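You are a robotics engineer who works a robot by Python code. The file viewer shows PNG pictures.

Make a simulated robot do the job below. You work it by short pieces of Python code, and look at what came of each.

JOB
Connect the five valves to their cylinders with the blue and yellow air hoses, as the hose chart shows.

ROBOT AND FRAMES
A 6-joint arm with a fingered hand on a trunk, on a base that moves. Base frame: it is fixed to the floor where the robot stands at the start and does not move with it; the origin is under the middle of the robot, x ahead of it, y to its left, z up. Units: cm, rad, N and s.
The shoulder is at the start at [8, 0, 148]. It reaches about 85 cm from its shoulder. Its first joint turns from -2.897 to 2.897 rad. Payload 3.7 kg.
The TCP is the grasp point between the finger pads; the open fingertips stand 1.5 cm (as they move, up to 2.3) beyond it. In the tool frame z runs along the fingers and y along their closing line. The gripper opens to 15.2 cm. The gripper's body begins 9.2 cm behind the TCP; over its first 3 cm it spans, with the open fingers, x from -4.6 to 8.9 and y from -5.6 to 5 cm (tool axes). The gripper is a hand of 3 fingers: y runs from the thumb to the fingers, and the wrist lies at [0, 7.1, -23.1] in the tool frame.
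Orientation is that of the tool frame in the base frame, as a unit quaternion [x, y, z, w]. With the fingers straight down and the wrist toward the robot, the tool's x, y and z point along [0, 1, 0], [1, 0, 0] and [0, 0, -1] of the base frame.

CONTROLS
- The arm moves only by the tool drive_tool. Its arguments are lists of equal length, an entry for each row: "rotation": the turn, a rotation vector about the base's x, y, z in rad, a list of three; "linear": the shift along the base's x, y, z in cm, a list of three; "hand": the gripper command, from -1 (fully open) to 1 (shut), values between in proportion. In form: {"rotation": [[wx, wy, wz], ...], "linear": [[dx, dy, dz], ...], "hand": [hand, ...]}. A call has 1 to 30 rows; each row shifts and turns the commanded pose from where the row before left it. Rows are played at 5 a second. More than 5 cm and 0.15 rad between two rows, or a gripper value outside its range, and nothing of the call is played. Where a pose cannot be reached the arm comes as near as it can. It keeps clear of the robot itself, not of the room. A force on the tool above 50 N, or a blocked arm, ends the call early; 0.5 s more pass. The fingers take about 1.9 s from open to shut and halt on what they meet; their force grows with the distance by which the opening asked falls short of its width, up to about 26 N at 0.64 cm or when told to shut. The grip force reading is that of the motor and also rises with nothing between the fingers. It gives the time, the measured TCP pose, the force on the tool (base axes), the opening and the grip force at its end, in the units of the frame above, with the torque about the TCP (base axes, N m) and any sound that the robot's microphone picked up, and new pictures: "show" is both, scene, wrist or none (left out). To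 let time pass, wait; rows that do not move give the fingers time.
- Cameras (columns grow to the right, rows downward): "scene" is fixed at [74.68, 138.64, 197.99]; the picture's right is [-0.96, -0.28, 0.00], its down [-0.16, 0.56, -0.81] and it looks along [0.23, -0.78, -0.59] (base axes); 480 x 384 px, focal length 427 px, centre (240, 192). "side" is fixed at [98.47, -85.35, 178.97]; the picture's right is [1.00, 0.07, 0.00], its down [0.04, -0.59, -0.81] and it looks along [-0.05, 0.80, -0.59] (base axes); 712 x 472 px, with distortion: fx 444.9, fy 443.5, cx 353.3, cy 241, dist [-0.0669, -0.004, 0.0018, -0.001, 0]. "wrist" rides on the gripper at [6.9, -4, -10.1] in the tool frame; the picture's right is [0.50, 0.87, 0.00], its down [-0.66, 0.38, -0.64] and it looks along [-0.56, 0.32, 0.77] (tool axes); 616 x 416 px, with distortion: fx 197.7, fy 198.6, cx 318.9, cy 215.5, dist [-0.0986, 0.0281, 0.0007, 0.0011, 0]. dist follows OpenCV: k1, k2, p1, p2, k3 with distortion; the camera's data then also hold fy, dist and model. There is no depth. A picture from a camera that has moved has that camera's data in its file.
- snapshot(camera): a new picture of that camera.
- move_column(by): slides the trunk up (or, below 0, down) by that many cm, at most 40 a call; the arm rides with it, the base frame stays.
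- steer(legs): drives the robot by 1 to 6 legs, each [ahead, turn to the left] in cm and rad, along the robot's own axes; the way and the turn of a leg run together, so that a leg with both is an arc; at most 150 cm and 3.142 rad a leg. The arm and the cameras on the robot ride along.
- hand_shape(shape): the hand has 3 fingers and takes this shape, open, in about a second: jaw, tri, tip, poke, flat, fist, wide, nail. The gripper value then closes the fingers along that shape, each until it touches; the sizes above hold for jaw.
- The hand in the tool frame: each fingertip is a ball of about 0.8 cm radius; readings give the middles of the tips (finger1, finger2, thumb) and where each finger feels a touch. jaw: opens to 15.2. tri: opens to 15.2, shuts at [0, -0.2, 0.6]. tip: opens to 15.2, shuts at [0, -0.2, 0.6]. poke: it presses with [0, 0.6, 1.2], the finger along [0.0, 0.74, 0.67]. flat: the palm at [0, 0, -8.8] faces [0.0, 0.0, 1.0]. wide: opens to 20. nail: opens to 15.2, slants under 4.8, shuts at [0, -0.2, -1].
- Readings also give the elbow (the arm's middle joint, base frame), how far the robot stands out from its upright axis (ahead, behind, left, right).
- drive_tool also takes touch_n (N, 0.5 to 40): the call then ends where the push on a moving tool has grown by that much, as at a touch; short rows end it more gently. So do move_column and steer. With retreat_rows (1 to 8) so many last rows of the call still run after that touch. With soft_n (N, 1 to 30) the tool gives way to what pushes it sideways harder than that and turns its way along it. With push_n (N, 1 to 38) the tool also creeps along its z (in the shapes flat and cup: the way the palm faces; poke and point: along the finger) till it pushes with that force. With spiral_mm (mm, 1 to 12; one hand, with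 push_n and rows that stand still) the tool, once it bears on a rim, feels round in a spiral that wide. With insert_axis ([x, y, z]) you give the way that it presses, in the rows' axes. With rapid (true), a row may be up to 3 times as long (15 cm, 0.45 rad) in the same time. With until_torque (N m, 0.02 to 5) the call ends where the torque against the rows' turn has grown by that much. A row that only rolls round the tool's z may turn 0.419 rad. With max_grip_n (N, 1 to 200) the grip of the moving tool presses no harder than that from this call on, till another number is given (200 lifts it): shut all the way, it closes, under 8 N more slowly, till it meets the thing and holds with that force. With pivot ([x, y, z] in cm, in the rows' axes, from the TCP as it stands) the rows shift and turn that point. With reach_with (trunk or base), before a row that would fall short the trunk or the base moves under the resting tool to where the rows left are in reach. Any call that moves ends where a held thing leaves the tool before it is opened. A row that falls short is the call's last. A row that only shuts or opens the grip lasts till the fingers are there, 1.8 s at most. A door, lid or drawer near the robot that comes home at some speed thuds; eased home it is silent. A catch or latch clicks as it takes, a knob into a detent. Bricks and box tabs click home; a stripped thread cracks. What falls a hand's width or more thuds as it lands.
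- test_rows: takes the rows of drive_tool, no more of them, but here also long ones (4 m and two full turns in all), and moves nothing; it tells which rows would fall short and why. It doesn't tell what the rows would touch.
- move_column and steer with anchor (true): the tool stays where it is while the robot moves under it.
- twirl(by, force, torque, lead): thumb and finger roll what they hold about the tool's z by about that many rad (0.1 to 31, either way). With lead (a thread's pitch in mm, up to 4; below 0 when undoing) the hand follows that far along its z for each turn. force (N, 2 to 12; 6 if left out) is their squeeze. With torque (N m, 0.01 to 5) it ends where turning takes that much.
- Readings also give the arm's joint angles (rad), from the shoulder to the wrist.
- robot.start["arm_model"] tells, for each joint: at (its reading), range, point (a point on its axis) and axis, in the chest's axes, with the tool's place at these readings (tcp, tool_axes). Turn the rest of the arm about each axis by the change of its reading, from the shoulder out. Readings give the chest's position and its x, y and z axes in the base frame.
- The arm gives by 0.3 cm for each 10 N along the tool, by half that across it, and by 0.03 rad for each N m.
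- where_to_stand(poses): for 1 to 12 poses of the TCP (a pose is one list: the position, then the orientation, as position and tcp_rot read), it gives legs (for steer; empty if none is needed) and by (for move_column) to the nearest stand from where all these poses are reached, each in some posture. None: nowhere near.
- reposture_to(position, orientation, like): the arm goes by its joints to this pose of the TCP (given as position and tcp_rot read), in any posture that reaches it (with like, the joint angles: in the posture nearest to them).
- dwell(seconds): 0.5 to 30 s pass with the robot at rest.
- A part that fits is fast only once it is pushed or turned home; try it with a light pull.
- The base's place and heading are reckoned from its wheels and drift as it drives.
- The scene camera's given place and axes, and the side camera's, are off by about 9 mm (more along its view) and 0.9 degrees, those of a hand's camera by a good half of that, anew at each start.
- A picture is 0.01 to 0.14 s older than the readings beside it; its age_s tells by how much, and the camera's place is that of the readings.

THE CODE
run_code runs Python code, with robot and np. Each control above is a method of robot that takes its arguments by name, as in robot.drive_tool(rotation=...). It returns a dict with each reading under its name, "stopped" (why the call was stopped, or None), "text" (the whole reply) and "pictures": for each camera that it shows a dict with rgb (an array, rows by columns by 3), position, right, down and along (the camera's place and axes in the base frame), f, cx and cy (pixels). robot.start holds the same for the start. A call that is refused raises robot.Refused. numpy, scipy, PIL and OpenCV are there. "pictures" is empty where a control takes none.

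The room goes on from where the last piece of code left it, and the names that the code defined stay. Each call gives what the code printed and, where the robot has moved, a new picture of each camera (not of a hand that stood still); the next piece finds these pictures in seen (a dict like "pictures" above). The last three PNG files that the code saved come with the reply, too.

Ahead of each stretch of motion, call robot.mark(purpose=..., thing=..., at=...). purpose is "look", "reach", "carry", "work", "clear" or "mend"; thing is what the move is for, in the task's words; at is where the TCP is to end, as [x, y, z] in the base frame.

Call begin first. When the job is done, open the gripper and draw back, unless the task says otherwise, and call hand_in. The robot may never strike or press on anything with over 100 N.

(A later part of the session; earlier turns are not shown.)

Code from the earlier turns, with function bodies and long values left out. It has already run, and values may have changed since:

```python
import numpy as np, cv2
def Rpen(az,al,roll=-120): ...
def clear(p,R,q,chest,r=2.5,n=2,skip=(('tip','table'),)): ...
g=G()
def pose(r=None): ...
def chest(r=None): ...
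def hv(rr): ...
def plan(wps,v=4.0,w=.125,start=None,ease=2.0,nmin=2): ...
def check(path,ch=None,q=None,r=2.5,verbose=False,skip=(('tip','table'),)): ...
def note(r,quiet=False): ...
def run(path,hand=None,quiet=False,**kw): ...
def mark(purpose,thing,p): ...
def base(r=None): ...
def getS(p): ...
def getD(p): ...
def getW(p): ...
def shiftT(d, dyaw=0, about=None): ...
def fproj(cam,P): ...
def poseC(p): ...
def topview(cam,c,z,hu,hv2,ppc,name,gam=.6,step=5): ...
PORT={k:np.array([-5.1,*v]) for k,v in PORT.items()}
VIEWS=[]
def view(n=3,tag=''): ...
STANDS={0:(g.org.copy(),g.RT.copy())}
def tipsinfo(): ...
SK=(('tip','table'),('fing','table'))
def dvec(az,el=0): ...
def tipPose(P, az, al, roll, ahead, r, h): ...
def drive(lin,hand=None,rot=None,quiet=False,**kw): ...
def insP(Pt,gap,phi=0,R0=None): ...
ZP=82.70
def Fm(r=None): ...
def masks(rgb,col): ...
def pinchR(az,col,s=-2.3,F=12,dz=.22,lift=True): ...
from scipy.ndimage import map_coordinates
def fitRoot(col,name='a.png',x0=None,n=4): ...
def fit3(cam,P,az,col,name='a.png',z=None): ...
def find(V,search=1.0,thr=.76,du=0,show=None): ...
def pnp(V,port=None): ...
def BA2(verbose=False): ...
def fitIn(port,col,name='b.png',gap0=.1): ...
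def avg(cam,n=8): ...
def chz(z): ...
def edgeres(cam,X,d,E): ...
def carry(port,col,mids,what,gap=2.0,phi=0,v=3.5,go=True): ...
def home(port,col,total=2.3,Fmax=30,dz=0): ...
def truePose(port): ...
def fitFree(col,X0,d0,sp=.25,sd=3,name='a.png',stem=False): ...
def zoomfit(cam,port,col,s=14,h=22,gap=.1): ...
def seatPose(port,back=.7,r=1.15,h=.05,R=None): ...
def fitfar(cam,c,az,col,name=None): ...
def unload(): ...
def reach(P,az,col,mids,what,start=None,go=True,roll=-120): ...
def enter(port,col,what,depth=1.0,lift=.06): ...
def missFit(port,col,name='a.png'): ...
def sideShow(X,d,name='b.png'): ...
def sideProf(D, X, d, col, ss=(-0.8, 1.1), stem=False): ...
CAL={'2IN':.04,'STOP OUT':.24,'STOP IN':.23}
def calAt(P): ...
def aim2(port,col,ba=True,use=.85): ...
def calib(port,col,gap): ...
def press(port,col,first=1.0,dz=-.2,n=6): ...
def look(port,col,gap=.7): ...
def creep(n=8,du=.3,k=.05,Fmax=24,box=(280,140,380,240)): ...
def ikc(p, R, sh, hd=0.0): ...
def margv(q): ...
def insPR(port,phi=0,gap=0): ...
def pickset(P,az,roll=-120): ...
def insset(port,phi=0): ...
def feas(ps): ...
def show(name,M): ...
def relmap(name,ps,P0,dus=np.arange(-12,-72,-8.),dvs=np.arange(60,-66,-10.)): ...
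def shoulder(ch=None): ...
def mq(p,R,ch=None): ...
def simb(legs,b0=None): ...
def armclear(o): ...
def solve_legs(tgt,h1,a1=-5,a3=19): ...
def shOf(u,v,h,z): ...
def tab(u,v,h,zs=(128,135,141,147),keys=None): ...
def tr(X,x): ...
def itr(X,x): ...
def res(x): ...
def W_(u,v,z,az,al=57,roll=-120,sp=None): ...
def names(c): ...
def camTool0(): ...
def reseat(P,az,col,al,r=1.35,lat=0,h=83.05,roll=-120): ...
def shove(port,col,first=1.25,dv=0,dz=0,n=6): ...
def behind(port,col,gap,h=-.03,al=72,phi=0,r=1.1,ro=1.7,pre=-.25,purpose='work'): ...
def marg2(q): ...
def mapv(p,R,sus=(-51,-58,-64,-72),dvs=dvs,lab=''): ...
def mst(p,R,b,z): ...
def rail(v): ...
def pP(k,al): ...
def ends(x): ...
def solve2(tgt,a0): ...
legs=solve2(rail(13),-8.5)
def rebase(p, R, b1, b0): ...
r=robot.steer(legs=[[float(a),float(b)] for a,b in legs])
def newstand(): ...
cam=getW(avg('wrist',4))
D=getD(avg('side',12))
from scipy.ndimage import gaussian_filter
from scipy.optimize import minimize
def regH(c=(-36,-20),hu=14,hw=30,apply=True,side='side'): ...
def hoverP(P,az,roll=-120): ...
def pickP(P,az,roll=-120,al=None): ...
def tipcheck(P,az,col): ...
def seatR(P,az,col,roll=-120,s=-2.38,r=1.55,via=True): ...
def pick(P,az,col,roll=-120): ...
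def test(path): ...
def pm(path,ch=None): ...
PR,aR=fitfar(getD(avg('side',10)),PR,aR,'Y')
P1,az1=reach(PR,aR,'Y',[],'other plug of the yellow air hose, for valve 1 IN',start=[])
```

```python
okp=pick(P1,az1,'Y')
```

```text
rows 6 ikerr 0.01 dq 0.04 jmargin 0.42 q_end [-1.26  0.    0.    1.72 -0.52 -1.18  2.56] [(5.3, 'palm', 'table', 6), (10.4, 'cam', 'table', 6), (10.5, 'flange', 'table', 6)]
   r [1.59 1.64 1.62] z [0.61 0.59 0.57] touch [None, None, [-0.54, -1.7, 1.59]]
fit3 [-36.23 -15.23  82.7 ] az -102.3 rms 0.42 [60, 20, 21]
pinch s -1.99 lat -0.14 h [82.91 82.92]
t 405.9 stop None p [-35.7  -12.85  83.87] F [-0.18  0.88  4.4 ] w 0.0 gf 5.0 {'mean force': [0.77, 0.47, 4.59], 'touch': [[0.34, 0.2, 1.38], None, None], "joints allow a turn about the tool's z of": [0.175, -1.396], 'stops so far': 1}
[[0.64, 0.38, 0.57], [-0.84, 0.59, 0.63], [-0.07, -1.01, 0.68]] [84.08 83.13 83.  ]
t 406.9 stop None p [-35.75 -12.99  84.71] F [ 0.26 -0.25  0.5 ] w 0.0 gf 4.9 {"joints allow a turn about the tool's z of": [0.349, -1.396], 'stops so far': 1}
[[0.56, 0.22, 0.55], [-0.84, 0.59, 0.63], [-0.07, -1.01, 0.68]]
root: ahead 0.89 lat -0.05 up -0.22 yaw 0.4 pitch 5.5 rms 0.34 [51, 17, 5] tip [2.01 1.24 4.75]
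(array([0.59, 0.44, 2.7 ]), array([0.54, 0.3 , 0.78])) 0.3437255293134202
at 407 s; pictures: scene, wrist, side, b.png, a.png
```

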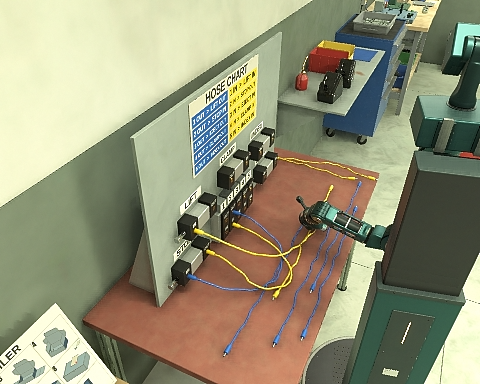

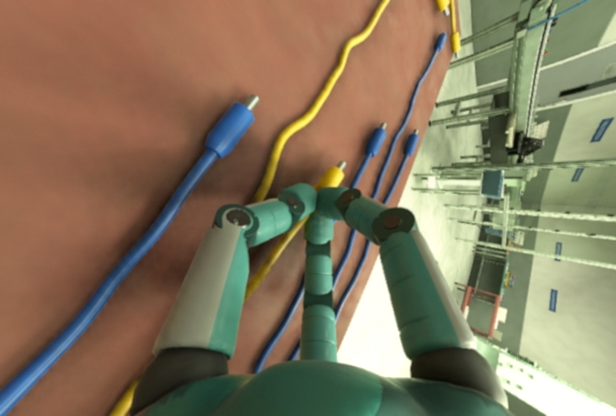

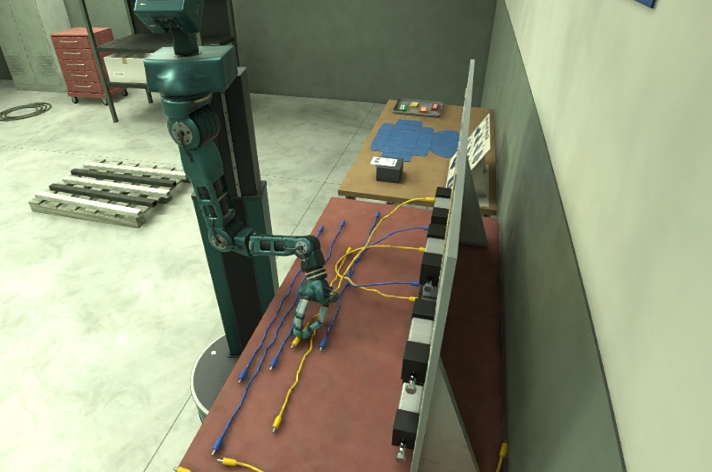

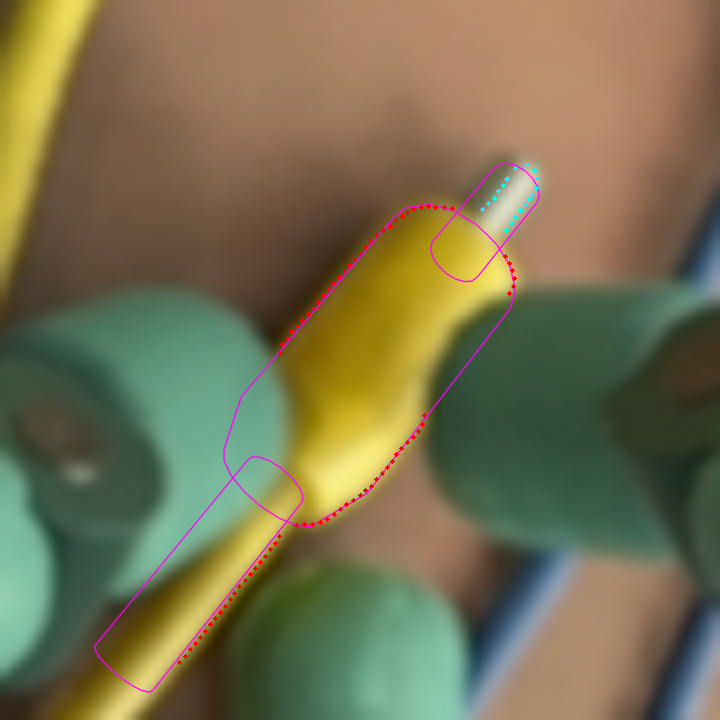

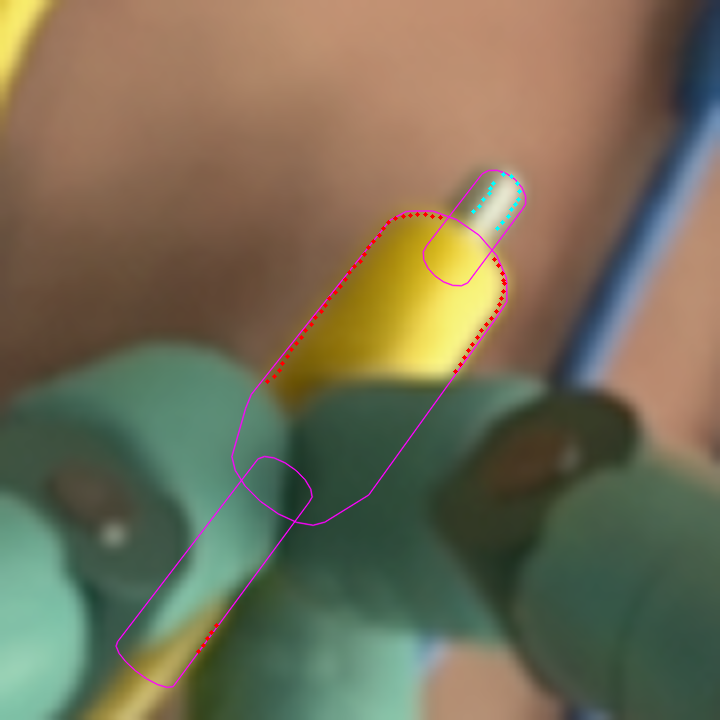

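```python
def via(mids,what,port,purpose='carry',search=1.3,v=3.5,hand=None):
    path=plan(mids,v=v,w=.125);check(path,r=1.2,skip=SK);ok=test(path);assert ok and g.ok
    mark(purpose,what,insP(PORT[port],2)[0]);run(path,hand=hand);view(4,'via');V=VIEWS[-1];find(V,search,.78);e,r_=pnp(V);print(list(V['obs']),r_.round(1),e[3:].round(2))
    if len(V['obs'])>=3: BA2();print(base(),pose()[0])
via([W_(-33.5,-9,91.5,-88,51),W_(-28,2,97,-48,52),W_(-20.5,11.8,95,-6,52)],'yellow air hose to valve 1 IN','1IN')
fitRoot('Y')
```

```text
rows 16 ikerr 0.00 dq 0.13 jmargin 0.32 q_end [-1.4   0.11  0.    1.99  0.5  -1.51  1.06] [(6.1, 'palm', 'table', 0), (11.1, 'cam', 'table', 0), (11.3, 'flange', 'table', 0)]
margin min 0.32 at 9/16, end 0.49, largest joint step 0.13, q1 -1.51..-1.27
t 410.5 stop None p [-20.43  11.83  95.  ] F [-0.94  0.62 -0.1 ] w 0.0 gf 4.6 {"joints allow a turn about the tool's z of": [1.396, -4.363], 'stops so far': 1}
   off target [ 0.07  0.03 -0.  ] ang 0.005
['1IN', '1OUT', '3OUT', '4IN', '4OUT', '5OUT', 'INDEX OUT'] [0.2 0.1 0.1 0.3 0.1 0.5 0.2] [0.28 0.14 0.17]
[-70.34  12.8   -1.34] [-20.33  11.46  95.  ]
root: ahead 0.92 lat -0.06 up -0.15 yaw 1.0 pitch 4.7 rms 0.26 [52, 19, 0] tip [2.06 1.22 4.77]
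at 411 s; pictures: scene, wrist, side, a.png
```

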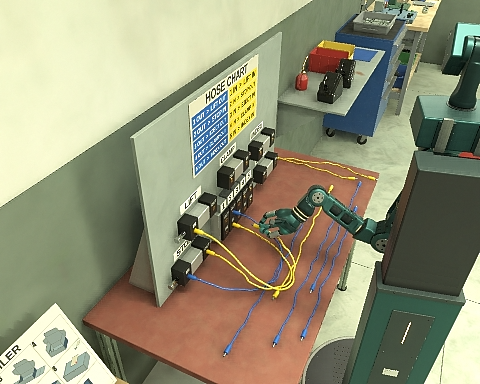

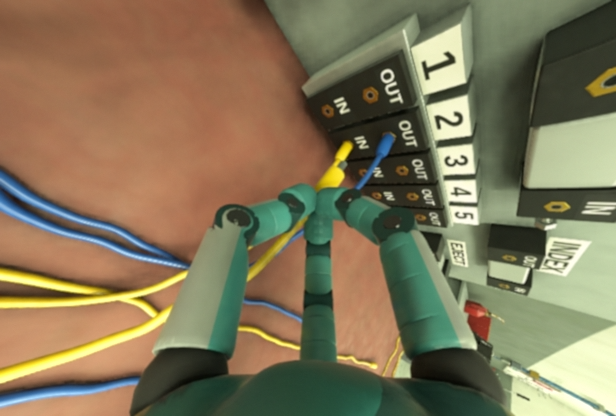

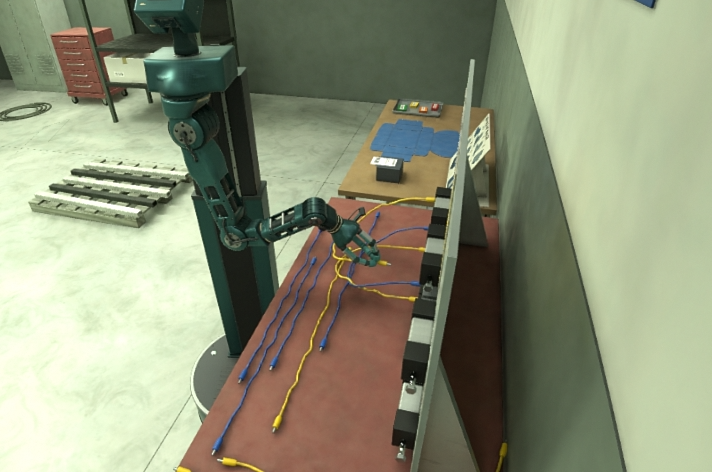

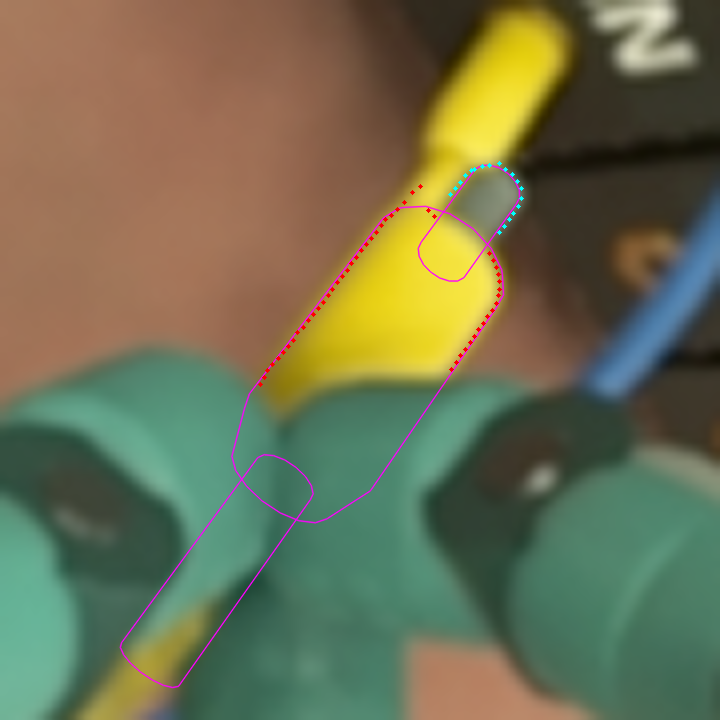

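```python
def carry(port,col,mids,what,gap=2.0,phi=0,v=3.5,go=True):
    pi_,Ri=insP(PORT[port],gap,phi)
    path=plan(list(mids)+[(pi_+[-1,0,1.2],Ri,2.5),(pi_,Ri,1.3)],v=v,w=.125);check(path,r=1.2,skip=SK);ok=test(path)
    if ok and g.ok and go:
        mark('carry',what,pi_);run(path);print(g.r['fingertips']);aim2(port,col);return True
carry('1IN','Y',[],'yellow air hose to valve 1 IN')
```

```text
rows 8 ikerr 0.00 dq 0.12 jmargin 0.51 q_end [-1.35  0.3   0.    1.42  0.61 -1.25  0.74] [(5.1, 'tip', 'valves', 8), (5.7, 'fing', 'valves', 8), (8.1, 'palm', 'table', 8)]
margin min 0.49 at 0/8, end 0.75, largest joint step 0.12, q1 -1.40..-1.35
t 412.4 stop None p [-12.22  11.34  87.28] F [-0.08 -0.12  0.1 ] w 0.0 gf 5.4 {"joints allow a turn about the tool's z of": [1.571, -4.189], 'stops so far': 1}
   off target [ 0.14 -0.05  0.16] ang 0.009
[[0.56, 0.22, 0.55], [-0.84, 0.59, 0.63], [-0.07, -1.01, 0.68]]
root: ahead 0.93 lat -0.02 up -0.18 yaw 1.6 pitch 3.5 rms 0.17 [53, 18, 0] tip [2.02 1.11 4.84]
['1IN', '1OUT', '3OUT', '4OUT'] [0.1 0.3 0.2 0.1] shift [0.06 0.02 0.02] tip [-7.13 11.25 86.04] dir [ 1.    0.01 -0.03] to hole [2.03 0.02 0.06]
side: body -0.09 (99) stem 0.00 (59) cal 0.10 -> -0.17 True
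=> e [1.91 0.1  0.18] dir [ 1.   -0.   -0.04]
at 413 s; pictures: scene, wrist, side, a.png, b.png
```

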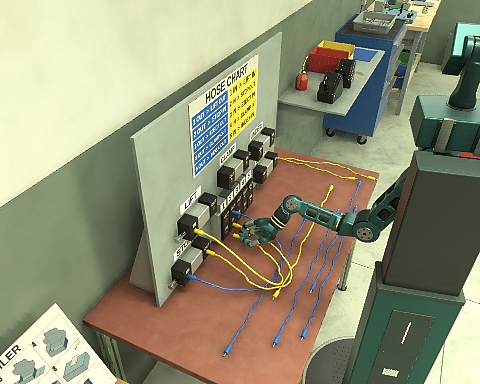

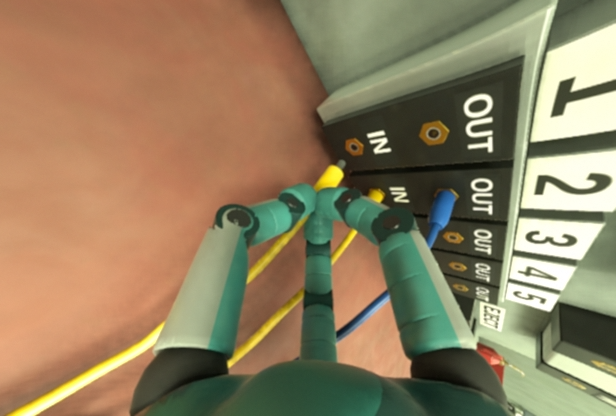

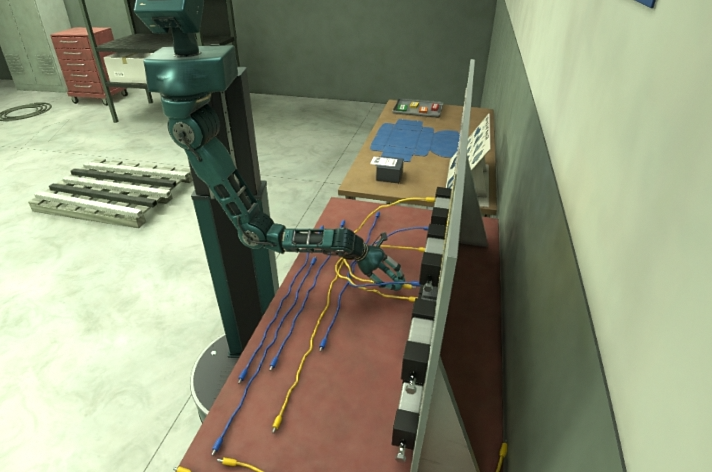

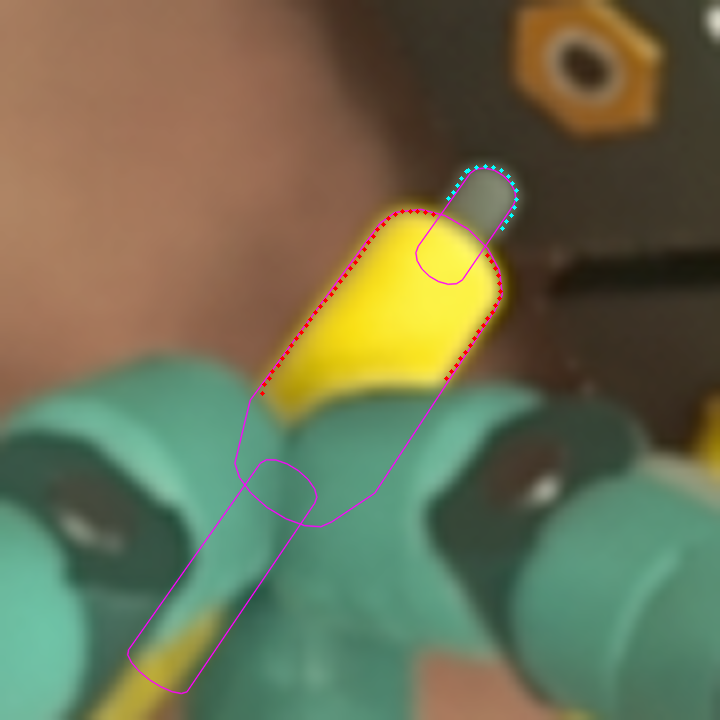

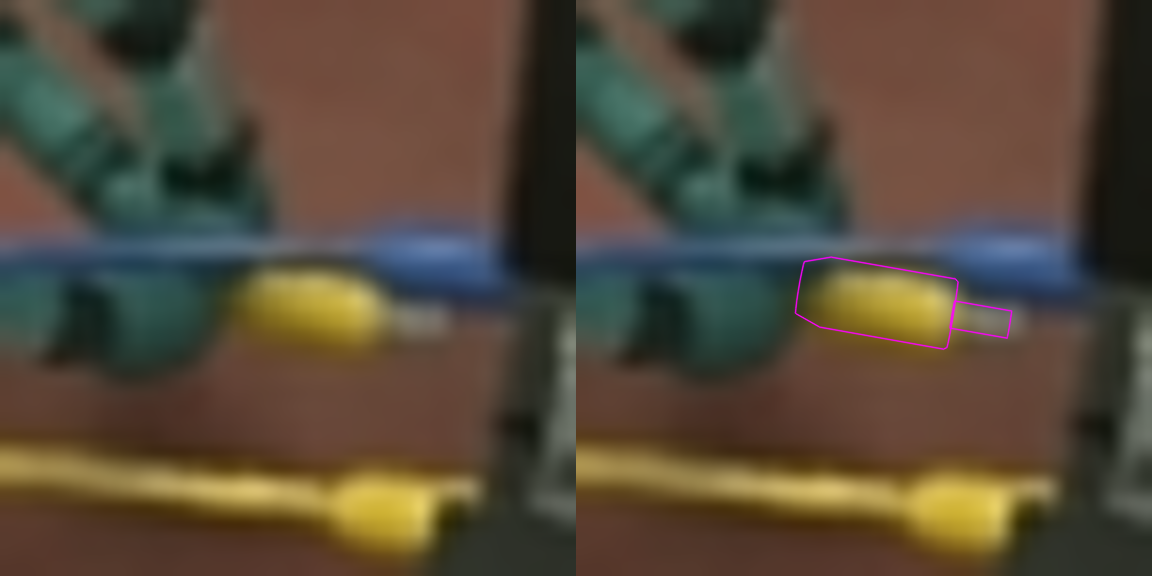

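```python
g.e=np.array([1.95,.07,.13])
gap,F=enter('1IN','Y','yellow air hose into valve 1 IN',depth=.85)
if gap<.95 and -F[0]<9: rel,Xw,dw=behind('1IN','Y',np.clip(gap,.55,.8))
```

```text
entered F [-3.7 -0.2  0.2] None [[0.56, 0.22, 0.55], [-0.84, 0.59, 0.63], [-0.07, -1.01, 0.68]]
front gap 0.68 [ 0.02 -0.01] [0.  0.4] 2
step [-0.46 -0.15 -0.4 ] turn [-0.01 -0.32  0.01] (0.68, array([-1.34,  0.25,  0.  ,  1.24,  0.85, -0.83,  0.28]))
[(1.6, 'tip', 'valves'), (3.1, 'fing', 'valves'), (4.1, 'palm', 'table')]
[-4.94 -0.15  0.62] [ 0.7  0.4 -0.4] 11.3 [[0.25, 0.15, 0.15], [-0.87, 0.55, 0.45], [0.08, -0.99, 0.53]]
free fit [ 0.   -0.06  0.09] [ 1.  -0.5]
tips rel. rear [[-1.11, -0.01, 0.78], [-1.06, -0.92, -0.04], [-0.96, 0.88, -0.02]] dir [ 1.    0.02 -0.01] rear-port [-3.67 -0.09  0.11] side -0.18 (97) cal 0.10
at 418 s; pictures: scene, wrist, side, a.png, c.png
```

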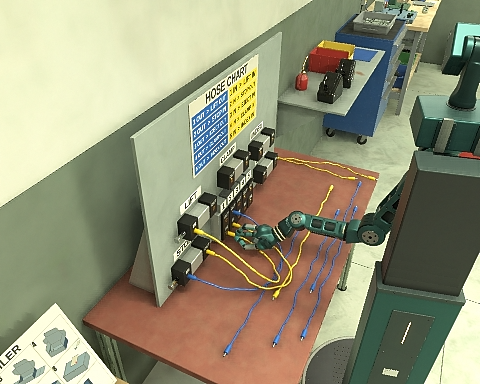

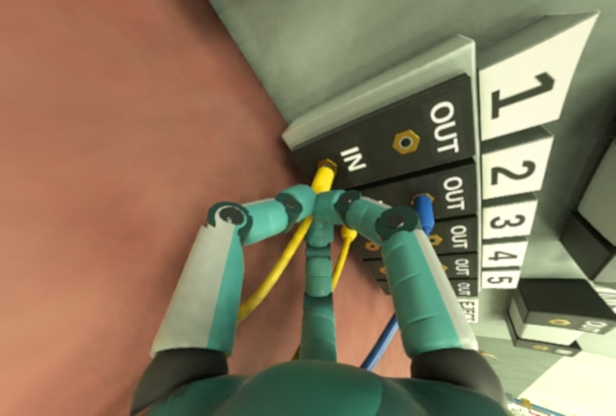

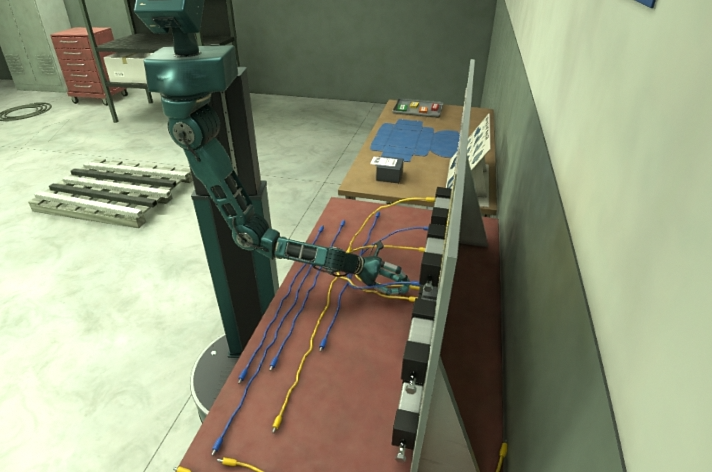

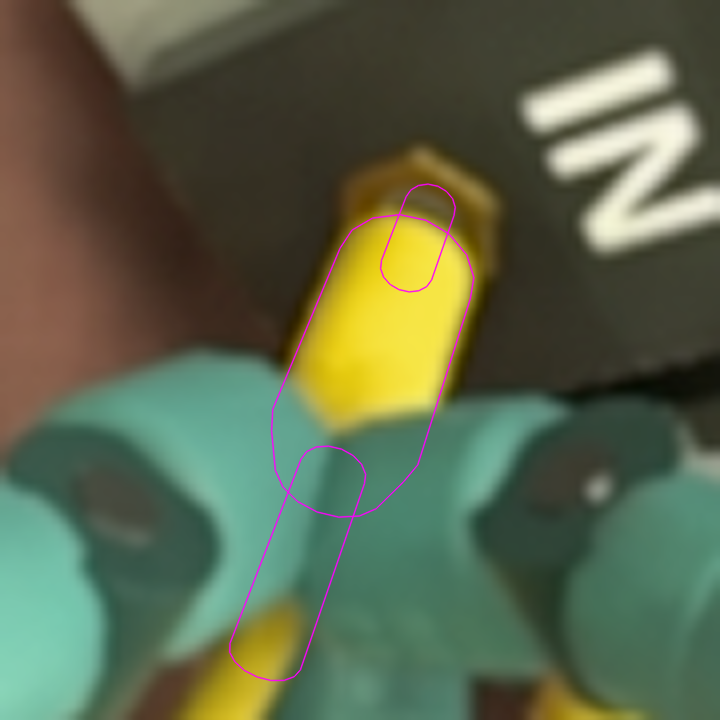

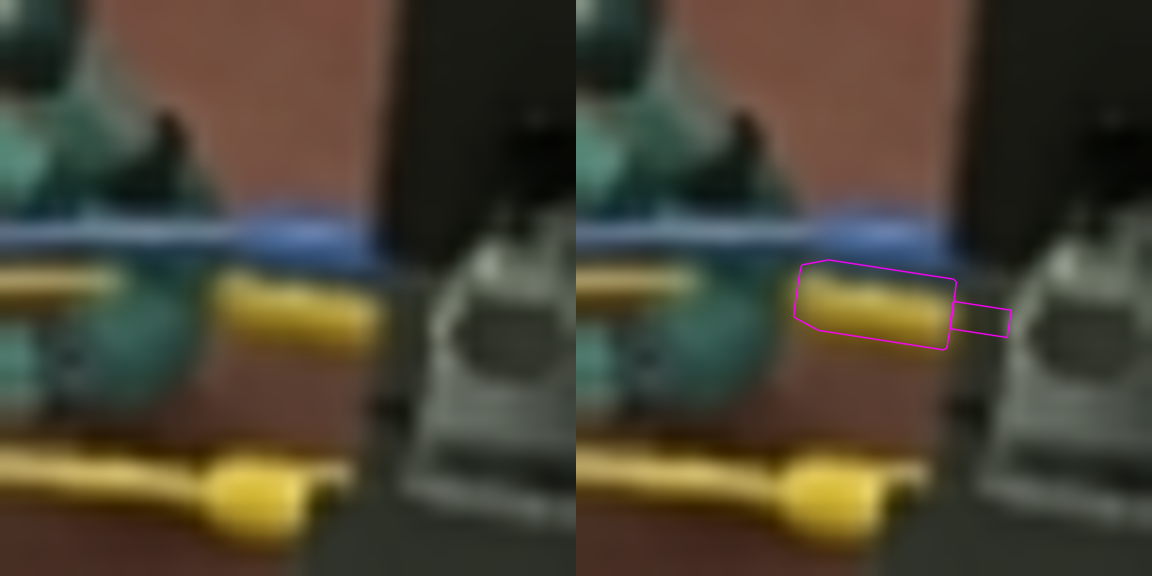

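```python
def shove(port,col,first=1.2,dv=0,dz=0,n=5,du=.45,Fmax=25,cal=True):
    r=drive([[first/3,dv,dz]]+[[first/3,0,0]]*2+[[0,0,0]]*2,quiet=True);F=Fm();heard=r.get('heard')
    print(pose()[0],F.round(1),r['finger_force'],r['fingertips'],[a is not None for a in r.get('touch') or []],heard,r['stopped'])
    if not heard and not r['stopped']: heard=creep(n,du=du,Fmax=Fmax)
    gap=fitIn(port,col)
    if heard and 'snap' in str(heard):
        g.filled.add(port)
        if cal:
            o,s=calib(port,col,.05)
            if s>45 and abs(o-calAt(PORT[port]))<.25: CAL[port]=o
        print('LATCHED',port,len(g.filled),sorted(g.filled))
    return heard
shove('1IN','Y',dv=.08,cal=False)
```

```text
[-9.55 11.25 86.59] [-10.5   0.    0.2] 6.8 [[0.32, 0.21, 0.2], [-0.87, 0.55, 0.45], [0.08, -0.99, 0.53]] [] None None
[-9.29 11.26 86.59] [-16.2   0.4   0.8] 5.1 [[0.34, 0.17, 0.14], [-0.87, 0.55, 0.45], [0.08, -0.99, 0.53]] [True, False, False] None None
[-8.97 11.43 86.6 ] [-17.1   0.5   1.2] 5.0 [[0.34, 0.17, 0.14], [-0.91, 0.5, 0.52], [0.08, -0.99, 0.53]] [True, True, True] snap None
front gap 0.01 [ 0.01 -0.01] [-1.1  0.7] 2
LATCHED 1IN 6 ['1IN', '2IN', '2OUT', 'LIFT IN', 'STOP IN', 'STOP OUT']
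at 422 s; pictures: scene, wrist, side, a.png, b.png
```

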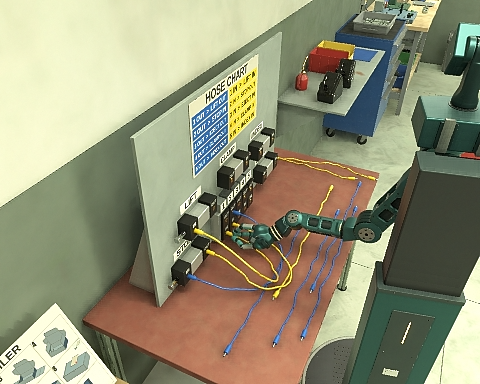

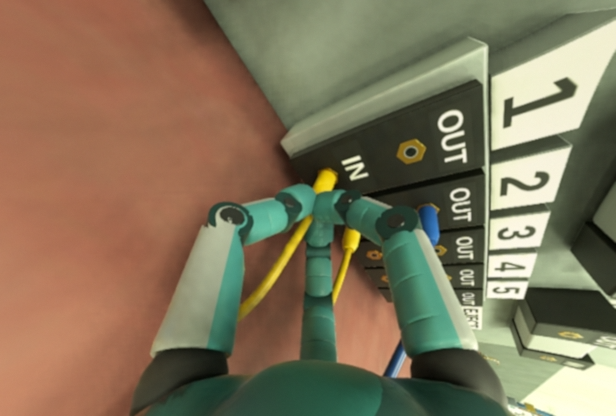

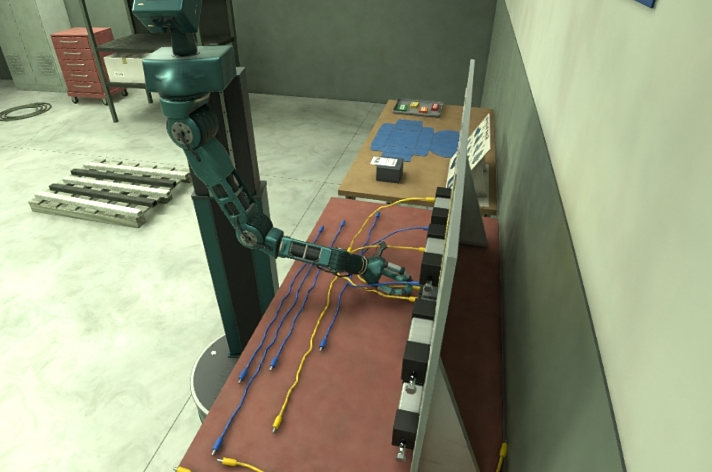

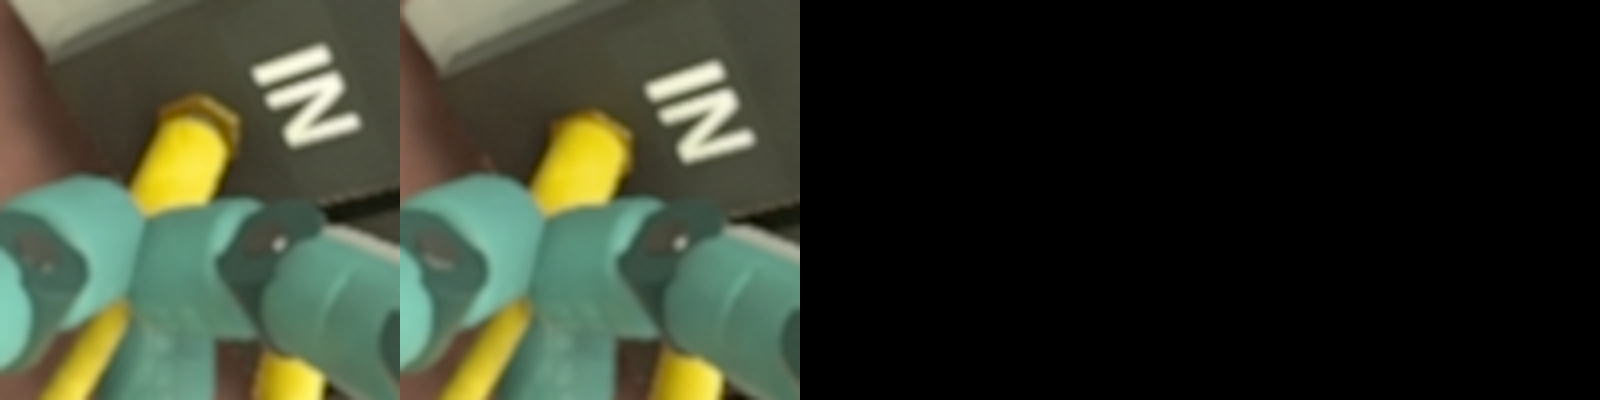

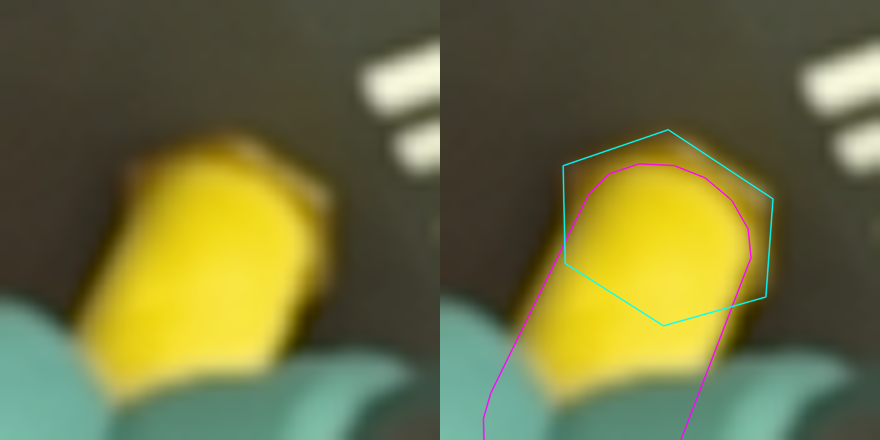

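```python
def unl(path):
    # the commanded pose stands ahead of the measured one under the push: take that back in the first rows
    d=max(0,-Fm()[0]-1)/15.;P=np.array(path[0]);P[1:,0]-=d*np.minimum(1,np.arange(1,len(P))/2.);return (P,path[1])
def unload(dv=0):
    p0,R0=pose();az=np.degrees(np.arctan2(R0[1,2],R0[0,2]));return [(p0+[-.7,0,.15],R0,.8),(p0+[-2.5,dv,3.4],Rpen(0,66,-120),2.5)]
def reach(P,az,col,mids,what,start=None,go=True,roll=-120):
    ph,Rh=hoverP(P,az,roll);path=plan((unload() if start is None else start)+list(mids)+[(ph,Rh,2.5)],w=.135);check(path,r=1.7,skip=SK);ok=test(path)
    pp,RR=pickP(P,az,roll);m,q=mq(pp,RR);print('pick margin',m,q,clear(pp,RR,q,chest(),r=1.6,n=2,skip=SK))
    if not(ok and g.ok and go and m>.05): return None,None
    if start is None or len(start): path=unl(path)
    mark('reach',what,pp);run(path,hand=hv(1.6),max_grip_n=12)
    cam=getW(avg('wrist',3));return fit3(cam,P,az,col)
PB,aB=fitfar(getD(avg('side',10)),[-29.3,-14.6],-90,'B');g.al=52
P1,az1=reach(PB,aB,'B',[W_(-17,11,96,-10,55),W_(-25,0,95,-58,52)],'blue air hose under the loops, for valve 1 OUT - LIFT OUT',start=unload(.6))
```

```text
far fit [-29.19 -14.16] az -91
rows 19 ikerr 0.01 dq 0.28 jmargin 0.52 q_end [-1.41  0.12  0.    1.66 -0.51 -1.21  2.47] [(1.8, 'tip', 'valves', 0), (3.2, 'fing', 'valves', 0), (4.0, 'palm', 'table', 0)]
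margin min 0.37 at 19/19, end 0.37, largest joint step 0.28, q1 -1.52..-1.35
pick margin 0.39 [-1.32  0.12  0.    1.55 -0.48 -1.06  2.44] [(4.9, 'palm', 'table'), (9.9, 'flange', 'table')]
t 426.3 stop None p [-29.28  -8.84  87.1 ] F [-0.14 -0.33  0.6 ] w 1.58 gf 0.0 {"joints allow a turn about the tool's z of": [0.349, -1.396], 'stops so far': 1}
   off target [ 0.91 -0.17  0.1 ] ang 0.012
fit3 [-29.16 -14.44  82.7 ] az -90.8 rms 0.23 [72, 13, 10]
at 426 s; pictures: scene, wrist, side, a.png
```

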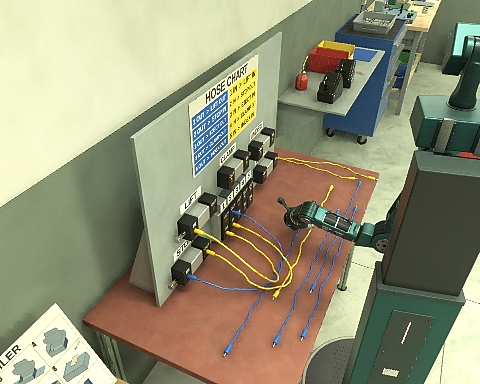

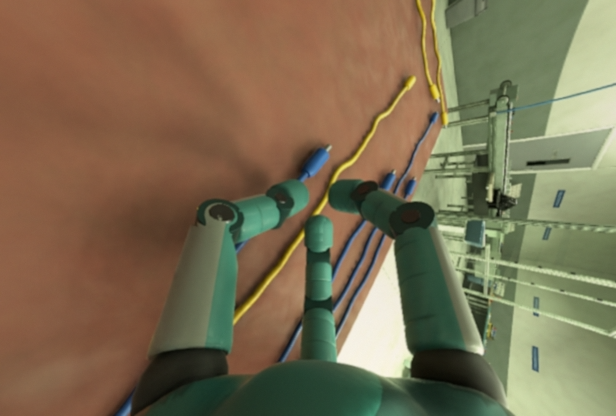

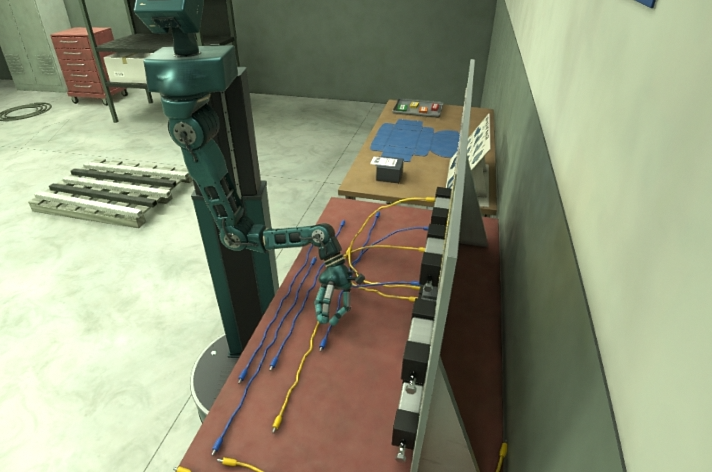

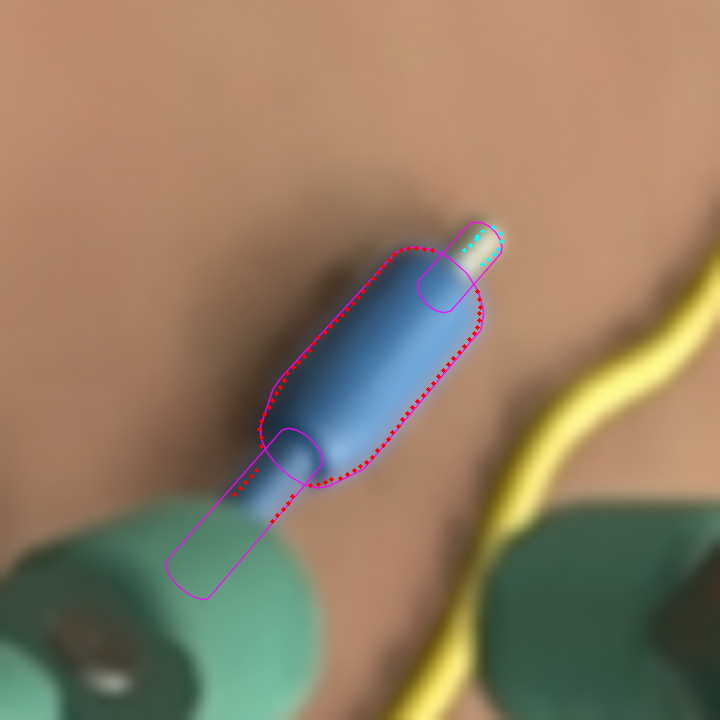

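```python
okp=pick(P1,az1,'B')
if okp:
    path=plan([W_(-29.5,-20,86.5,-90,52),W_(-31,-42,86.5,-90,52)],v=3.2);check(path,r=1.2,skip=SK)
    if test(path) and g.ok:
        mark('carry','blue air hose out from under the loops',[-25,-62,86.5]);run(path);print(g.r['fingertips'],g.r['finger_force'])
        D=getD(avg('side',12));topview(D,[-26,0],82.5,18,56,12,'c.png')
```

```text
rows 6 ikerr 0.01 dq 0.04 jmargin 0.56 q_end [-1.31  0.11  0.    1.57 -0.47 -1.07  2.43] [(5.0, 'palm', 'table', 6), (10.1, 'flange', 'table', 6), (10.2, 'cam', 'table', 6)]
   r [1.64 1.59 1.65] z [0.57 0.67 0.6 ] touch None
fit3 [-29.02 -14.47  82.7 ] az -91.2 rms 0.30 [60, 18, 19]
pinch s -2.37 lat -0.10 h [82.94 82.97]
t 430.0 stop None p [-29.16 -11.92  83.93] F [-0.72 -0.96  5.2 ] w 0.02 gf 4.6 {'mean force': [0.08, -0.04, 4.39], 'touch': [[0.52, 0.33, 1.53], None, None], "joints allow a turn about the tool's z of": [0.349, -1.92], 'stops so far': 1}
[[0.65, 0.31, 0.72], [-0.86, 0.57, 0.83], [0.0, -1.02, 0.83]] [84.05 83.06 83.02]
t 430.9 stop None p [-29.17 -12.06  84.55] F [-0.24  0.67 -0.8 ] w 0.02 gf 5.3 {"joints allow a turn about the tool's z of": [0.349, -1.745], 'stops so far': 1}
[[0.53, 0.25, 0.59], [-0.89, 0.56, 0.82], [0.0, -1.02, 0.83]]
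root: ahead 0.69 lat -0.09 up -0.20 yaw 0.8 pitch 2.2 rms 0.16 [45, 15, 1] tip [1.77 1.08 4.88]
(array([0.45, 0.36, 2.74]), array([0.51, 0.28, 0.82])) 0.1585655374533914
rows 12 ikerr 0.01 dq 0.11 jmargin 0.61 q_end [-0.56  0.44  0.    1.16  0.13 -0.86  1.51] [(5.6, 'palm', 'table', 0), (10.7, 'flange', 'table', 0), (10.8, 'cam', 'table', 0)]
margin min 0.41 at 0/12, end 0.71, largest joint step 0.11, q1 -1.31..-0.56
t 433.8 stop None p [-30.98 -41.96  86.46] F [ 0.74  0.35 -1.  ] w 0.02 gf 5.4 {"joints allow a turn about the tool's z of": [0.698, -1.571], 'stops so far': 1}
   off target [ 0.02  0.04 -0.04] ang 0.006
[[0.53, 0.25, 0.59], [-0.89, 0.56, 0.82], [0.0, -1.02, 0.83]] 5.4
at 434 s; pictures: scene, wrist, side, b.png, a.png, c.png
```

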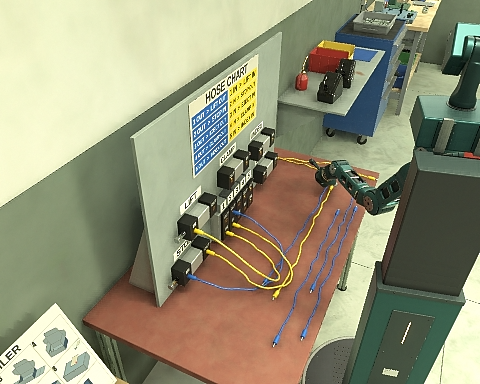

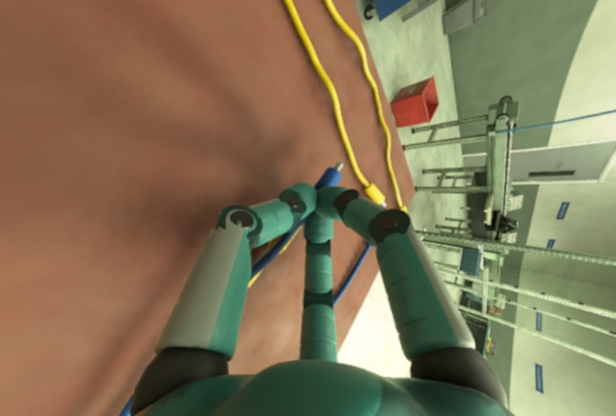

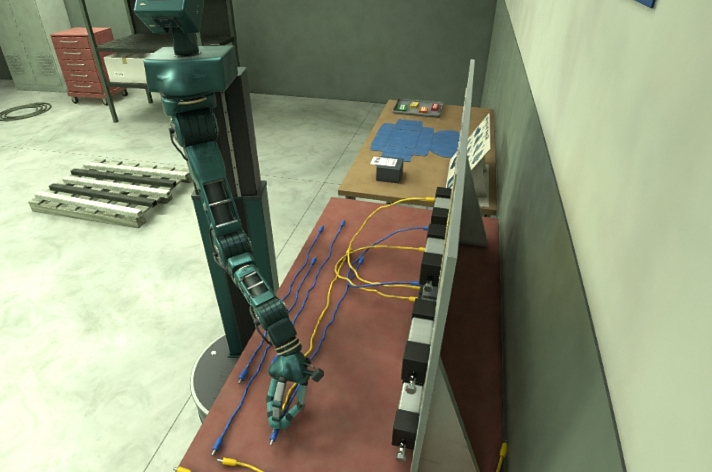

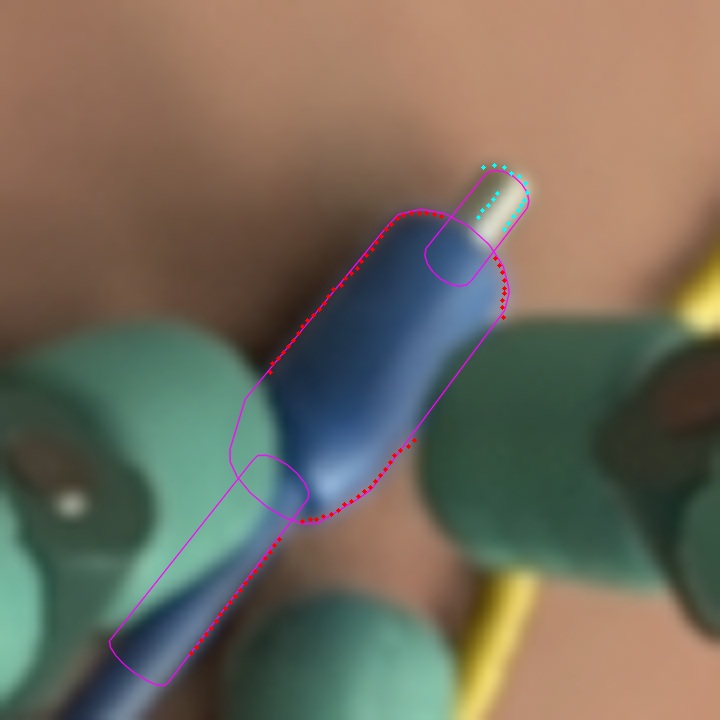

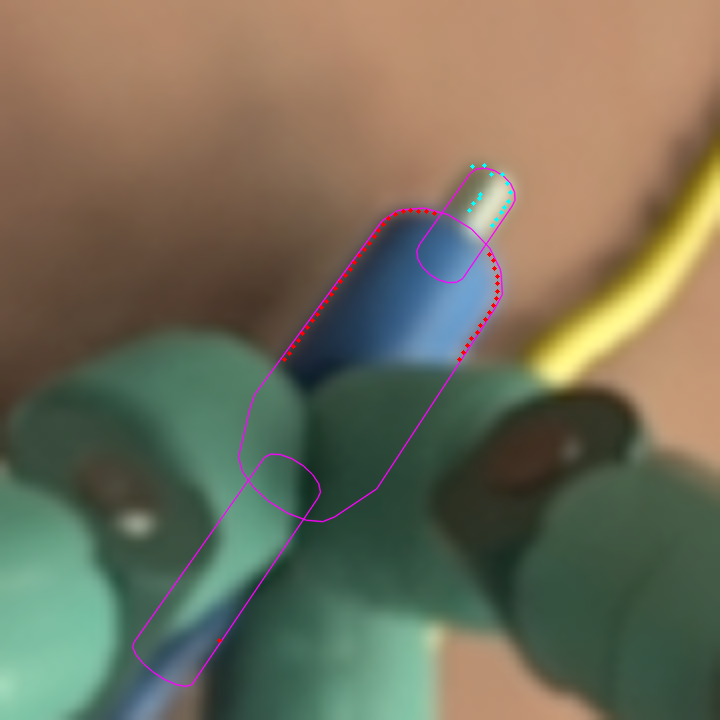

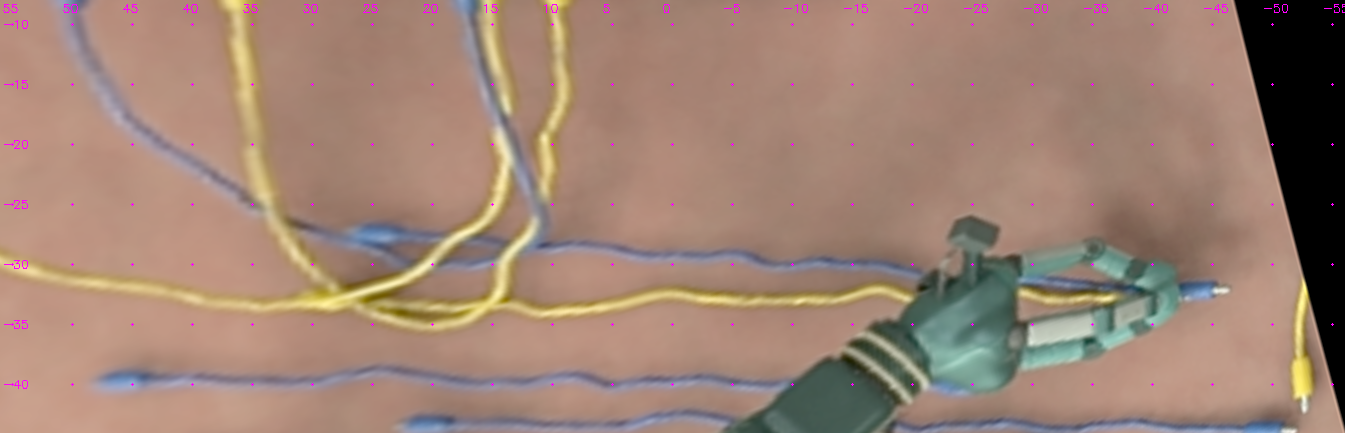

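```python
legs=[(22.5,.07)];o=simb(legs);armclear(o)
r=robot.steer(legs=[[float(a),float(b)] for a,b in legs]);note(r);print(base(),pose()[0],g.r['fingertips']);newstand()
D=getD(avg('side',12));topview(D,[-26,-10],82.5,20,56,12,'c.png')
```

```text
end -64.4 -8.9 -72 deg; column-table 4.9; leg 54.7
arm clearance 2.6 end TCP [-21.82 -59.85  86.48]
t 442.2 stop None p [-21.28 -61.04  86.38] F [0.57 0.73 0.4 ] w 0.02 gf 5.1 {'stops so far': 1}
[-64.22  -9.04  -1.27] [-21.28 -61.04  86.38] [[0.53, 0.25, 0.59], [-0.89, 0.56, 0.82], [0.0, -1.02, 0.83]]
at 442 s; pictures: scene, wrist, side, c.png
```

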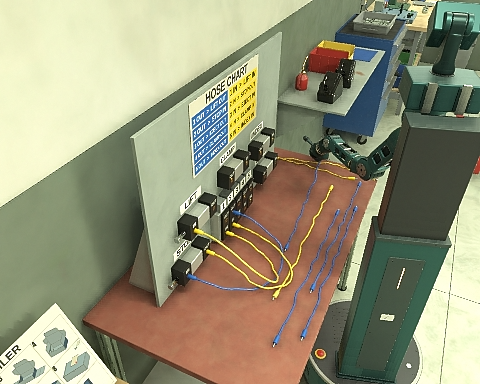

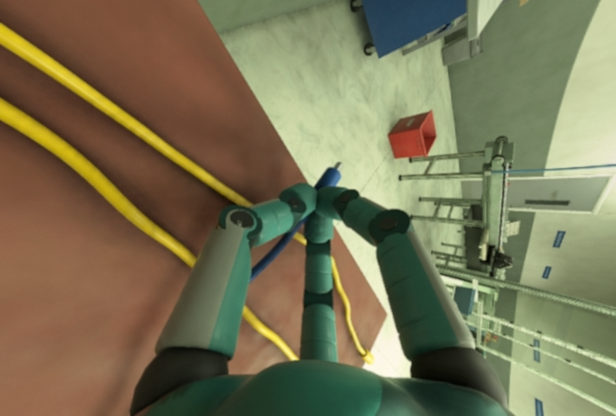

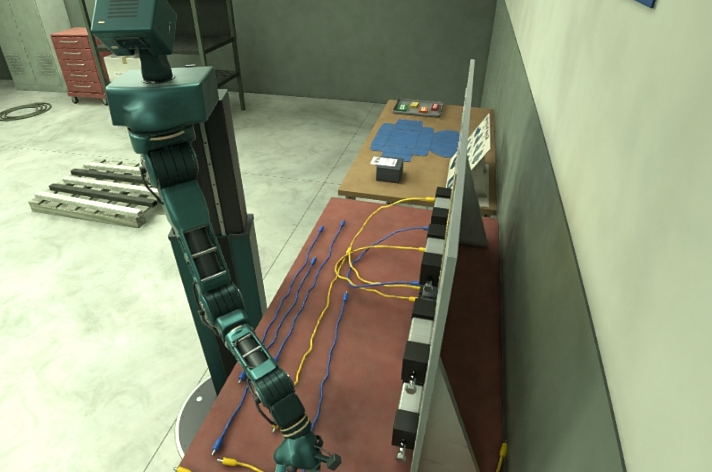

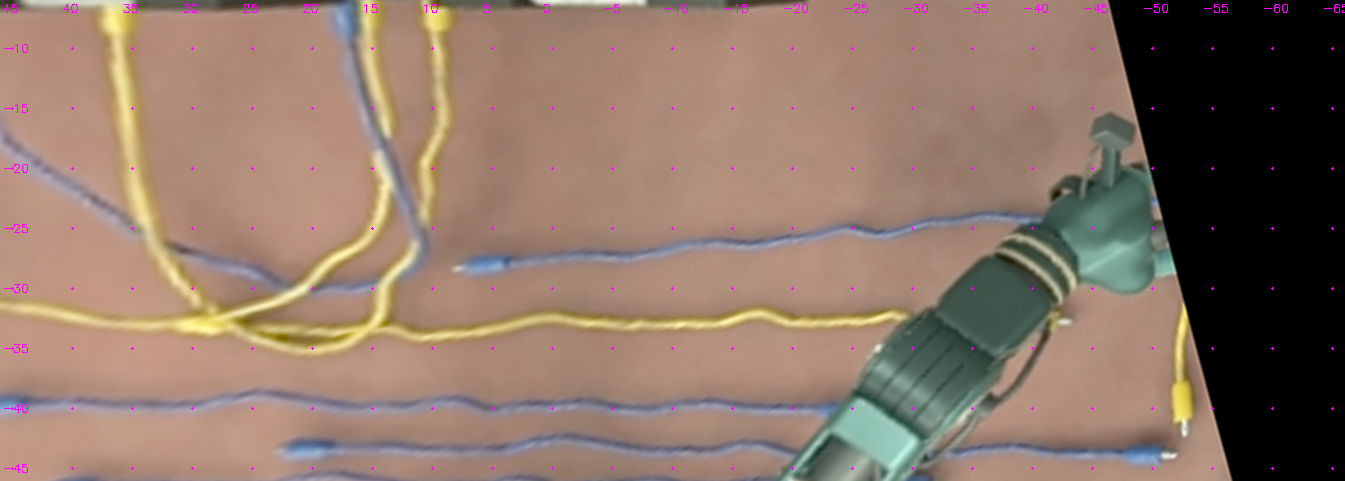

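```python
p0,R0=pose();mark('carry','blue air hose, laid on the table',p0+[0,.8,-1.7])
run(plan([(p0+[0,.8,-1.7],R0,1.2)]));mark('clear','blue air hose',p0+[0,2,8]);drive([[0,0,0],[0,0,0]],hand=hv(1.7),quiet=True)
def column(z):
    r=robot.move_column(by=float(z-chest()[0][2]));note(r,quiet=True);print('chest',chest()[0].round(1),pose()[0],r['stopped'])
column(143.5)
D=getD(avg('side',12));PB,aB=fitfar(D,[-28,5.3],94,'B');regH((-30,-45),16,20,apply=False)
for al in (46,50,54): print(al,mq(*pickP(PB,aB,al=al)))
```

```text
t 443.5 stop None p [-21.44 -60.07  84.8 ] F [ 0.24 -0.16  0.2 ] w 0.02 gf 5.5 {"joints allow a turn about the tool's z of": [0.524, -1.571], 'stops so far': 1}
   off target [-0.15  0.17  0.12] ang 0.006
chest [-64.5  -8.8 143.5] [-21.43 -59.94  93.02] None
far fit [-28.05   5.91] az 95
shift [-0.15 -0.15] yaw 0.04 deg score 0.10
46 (0.19, array([-1.42,  0.48,  0.  ,  0.73,  0.38, -1.81, -0.73]))
50 (0.24, array([-1.39,  0.51,  0.  ,  0.63,  0.42, -1.76, -0.81]))
54 (0.16, array([-1.36,  0.57,  0.  ,  0.46,  0.45, -1.68, -0.92]))
at 446 s; pictures: scene, wrist, side
```

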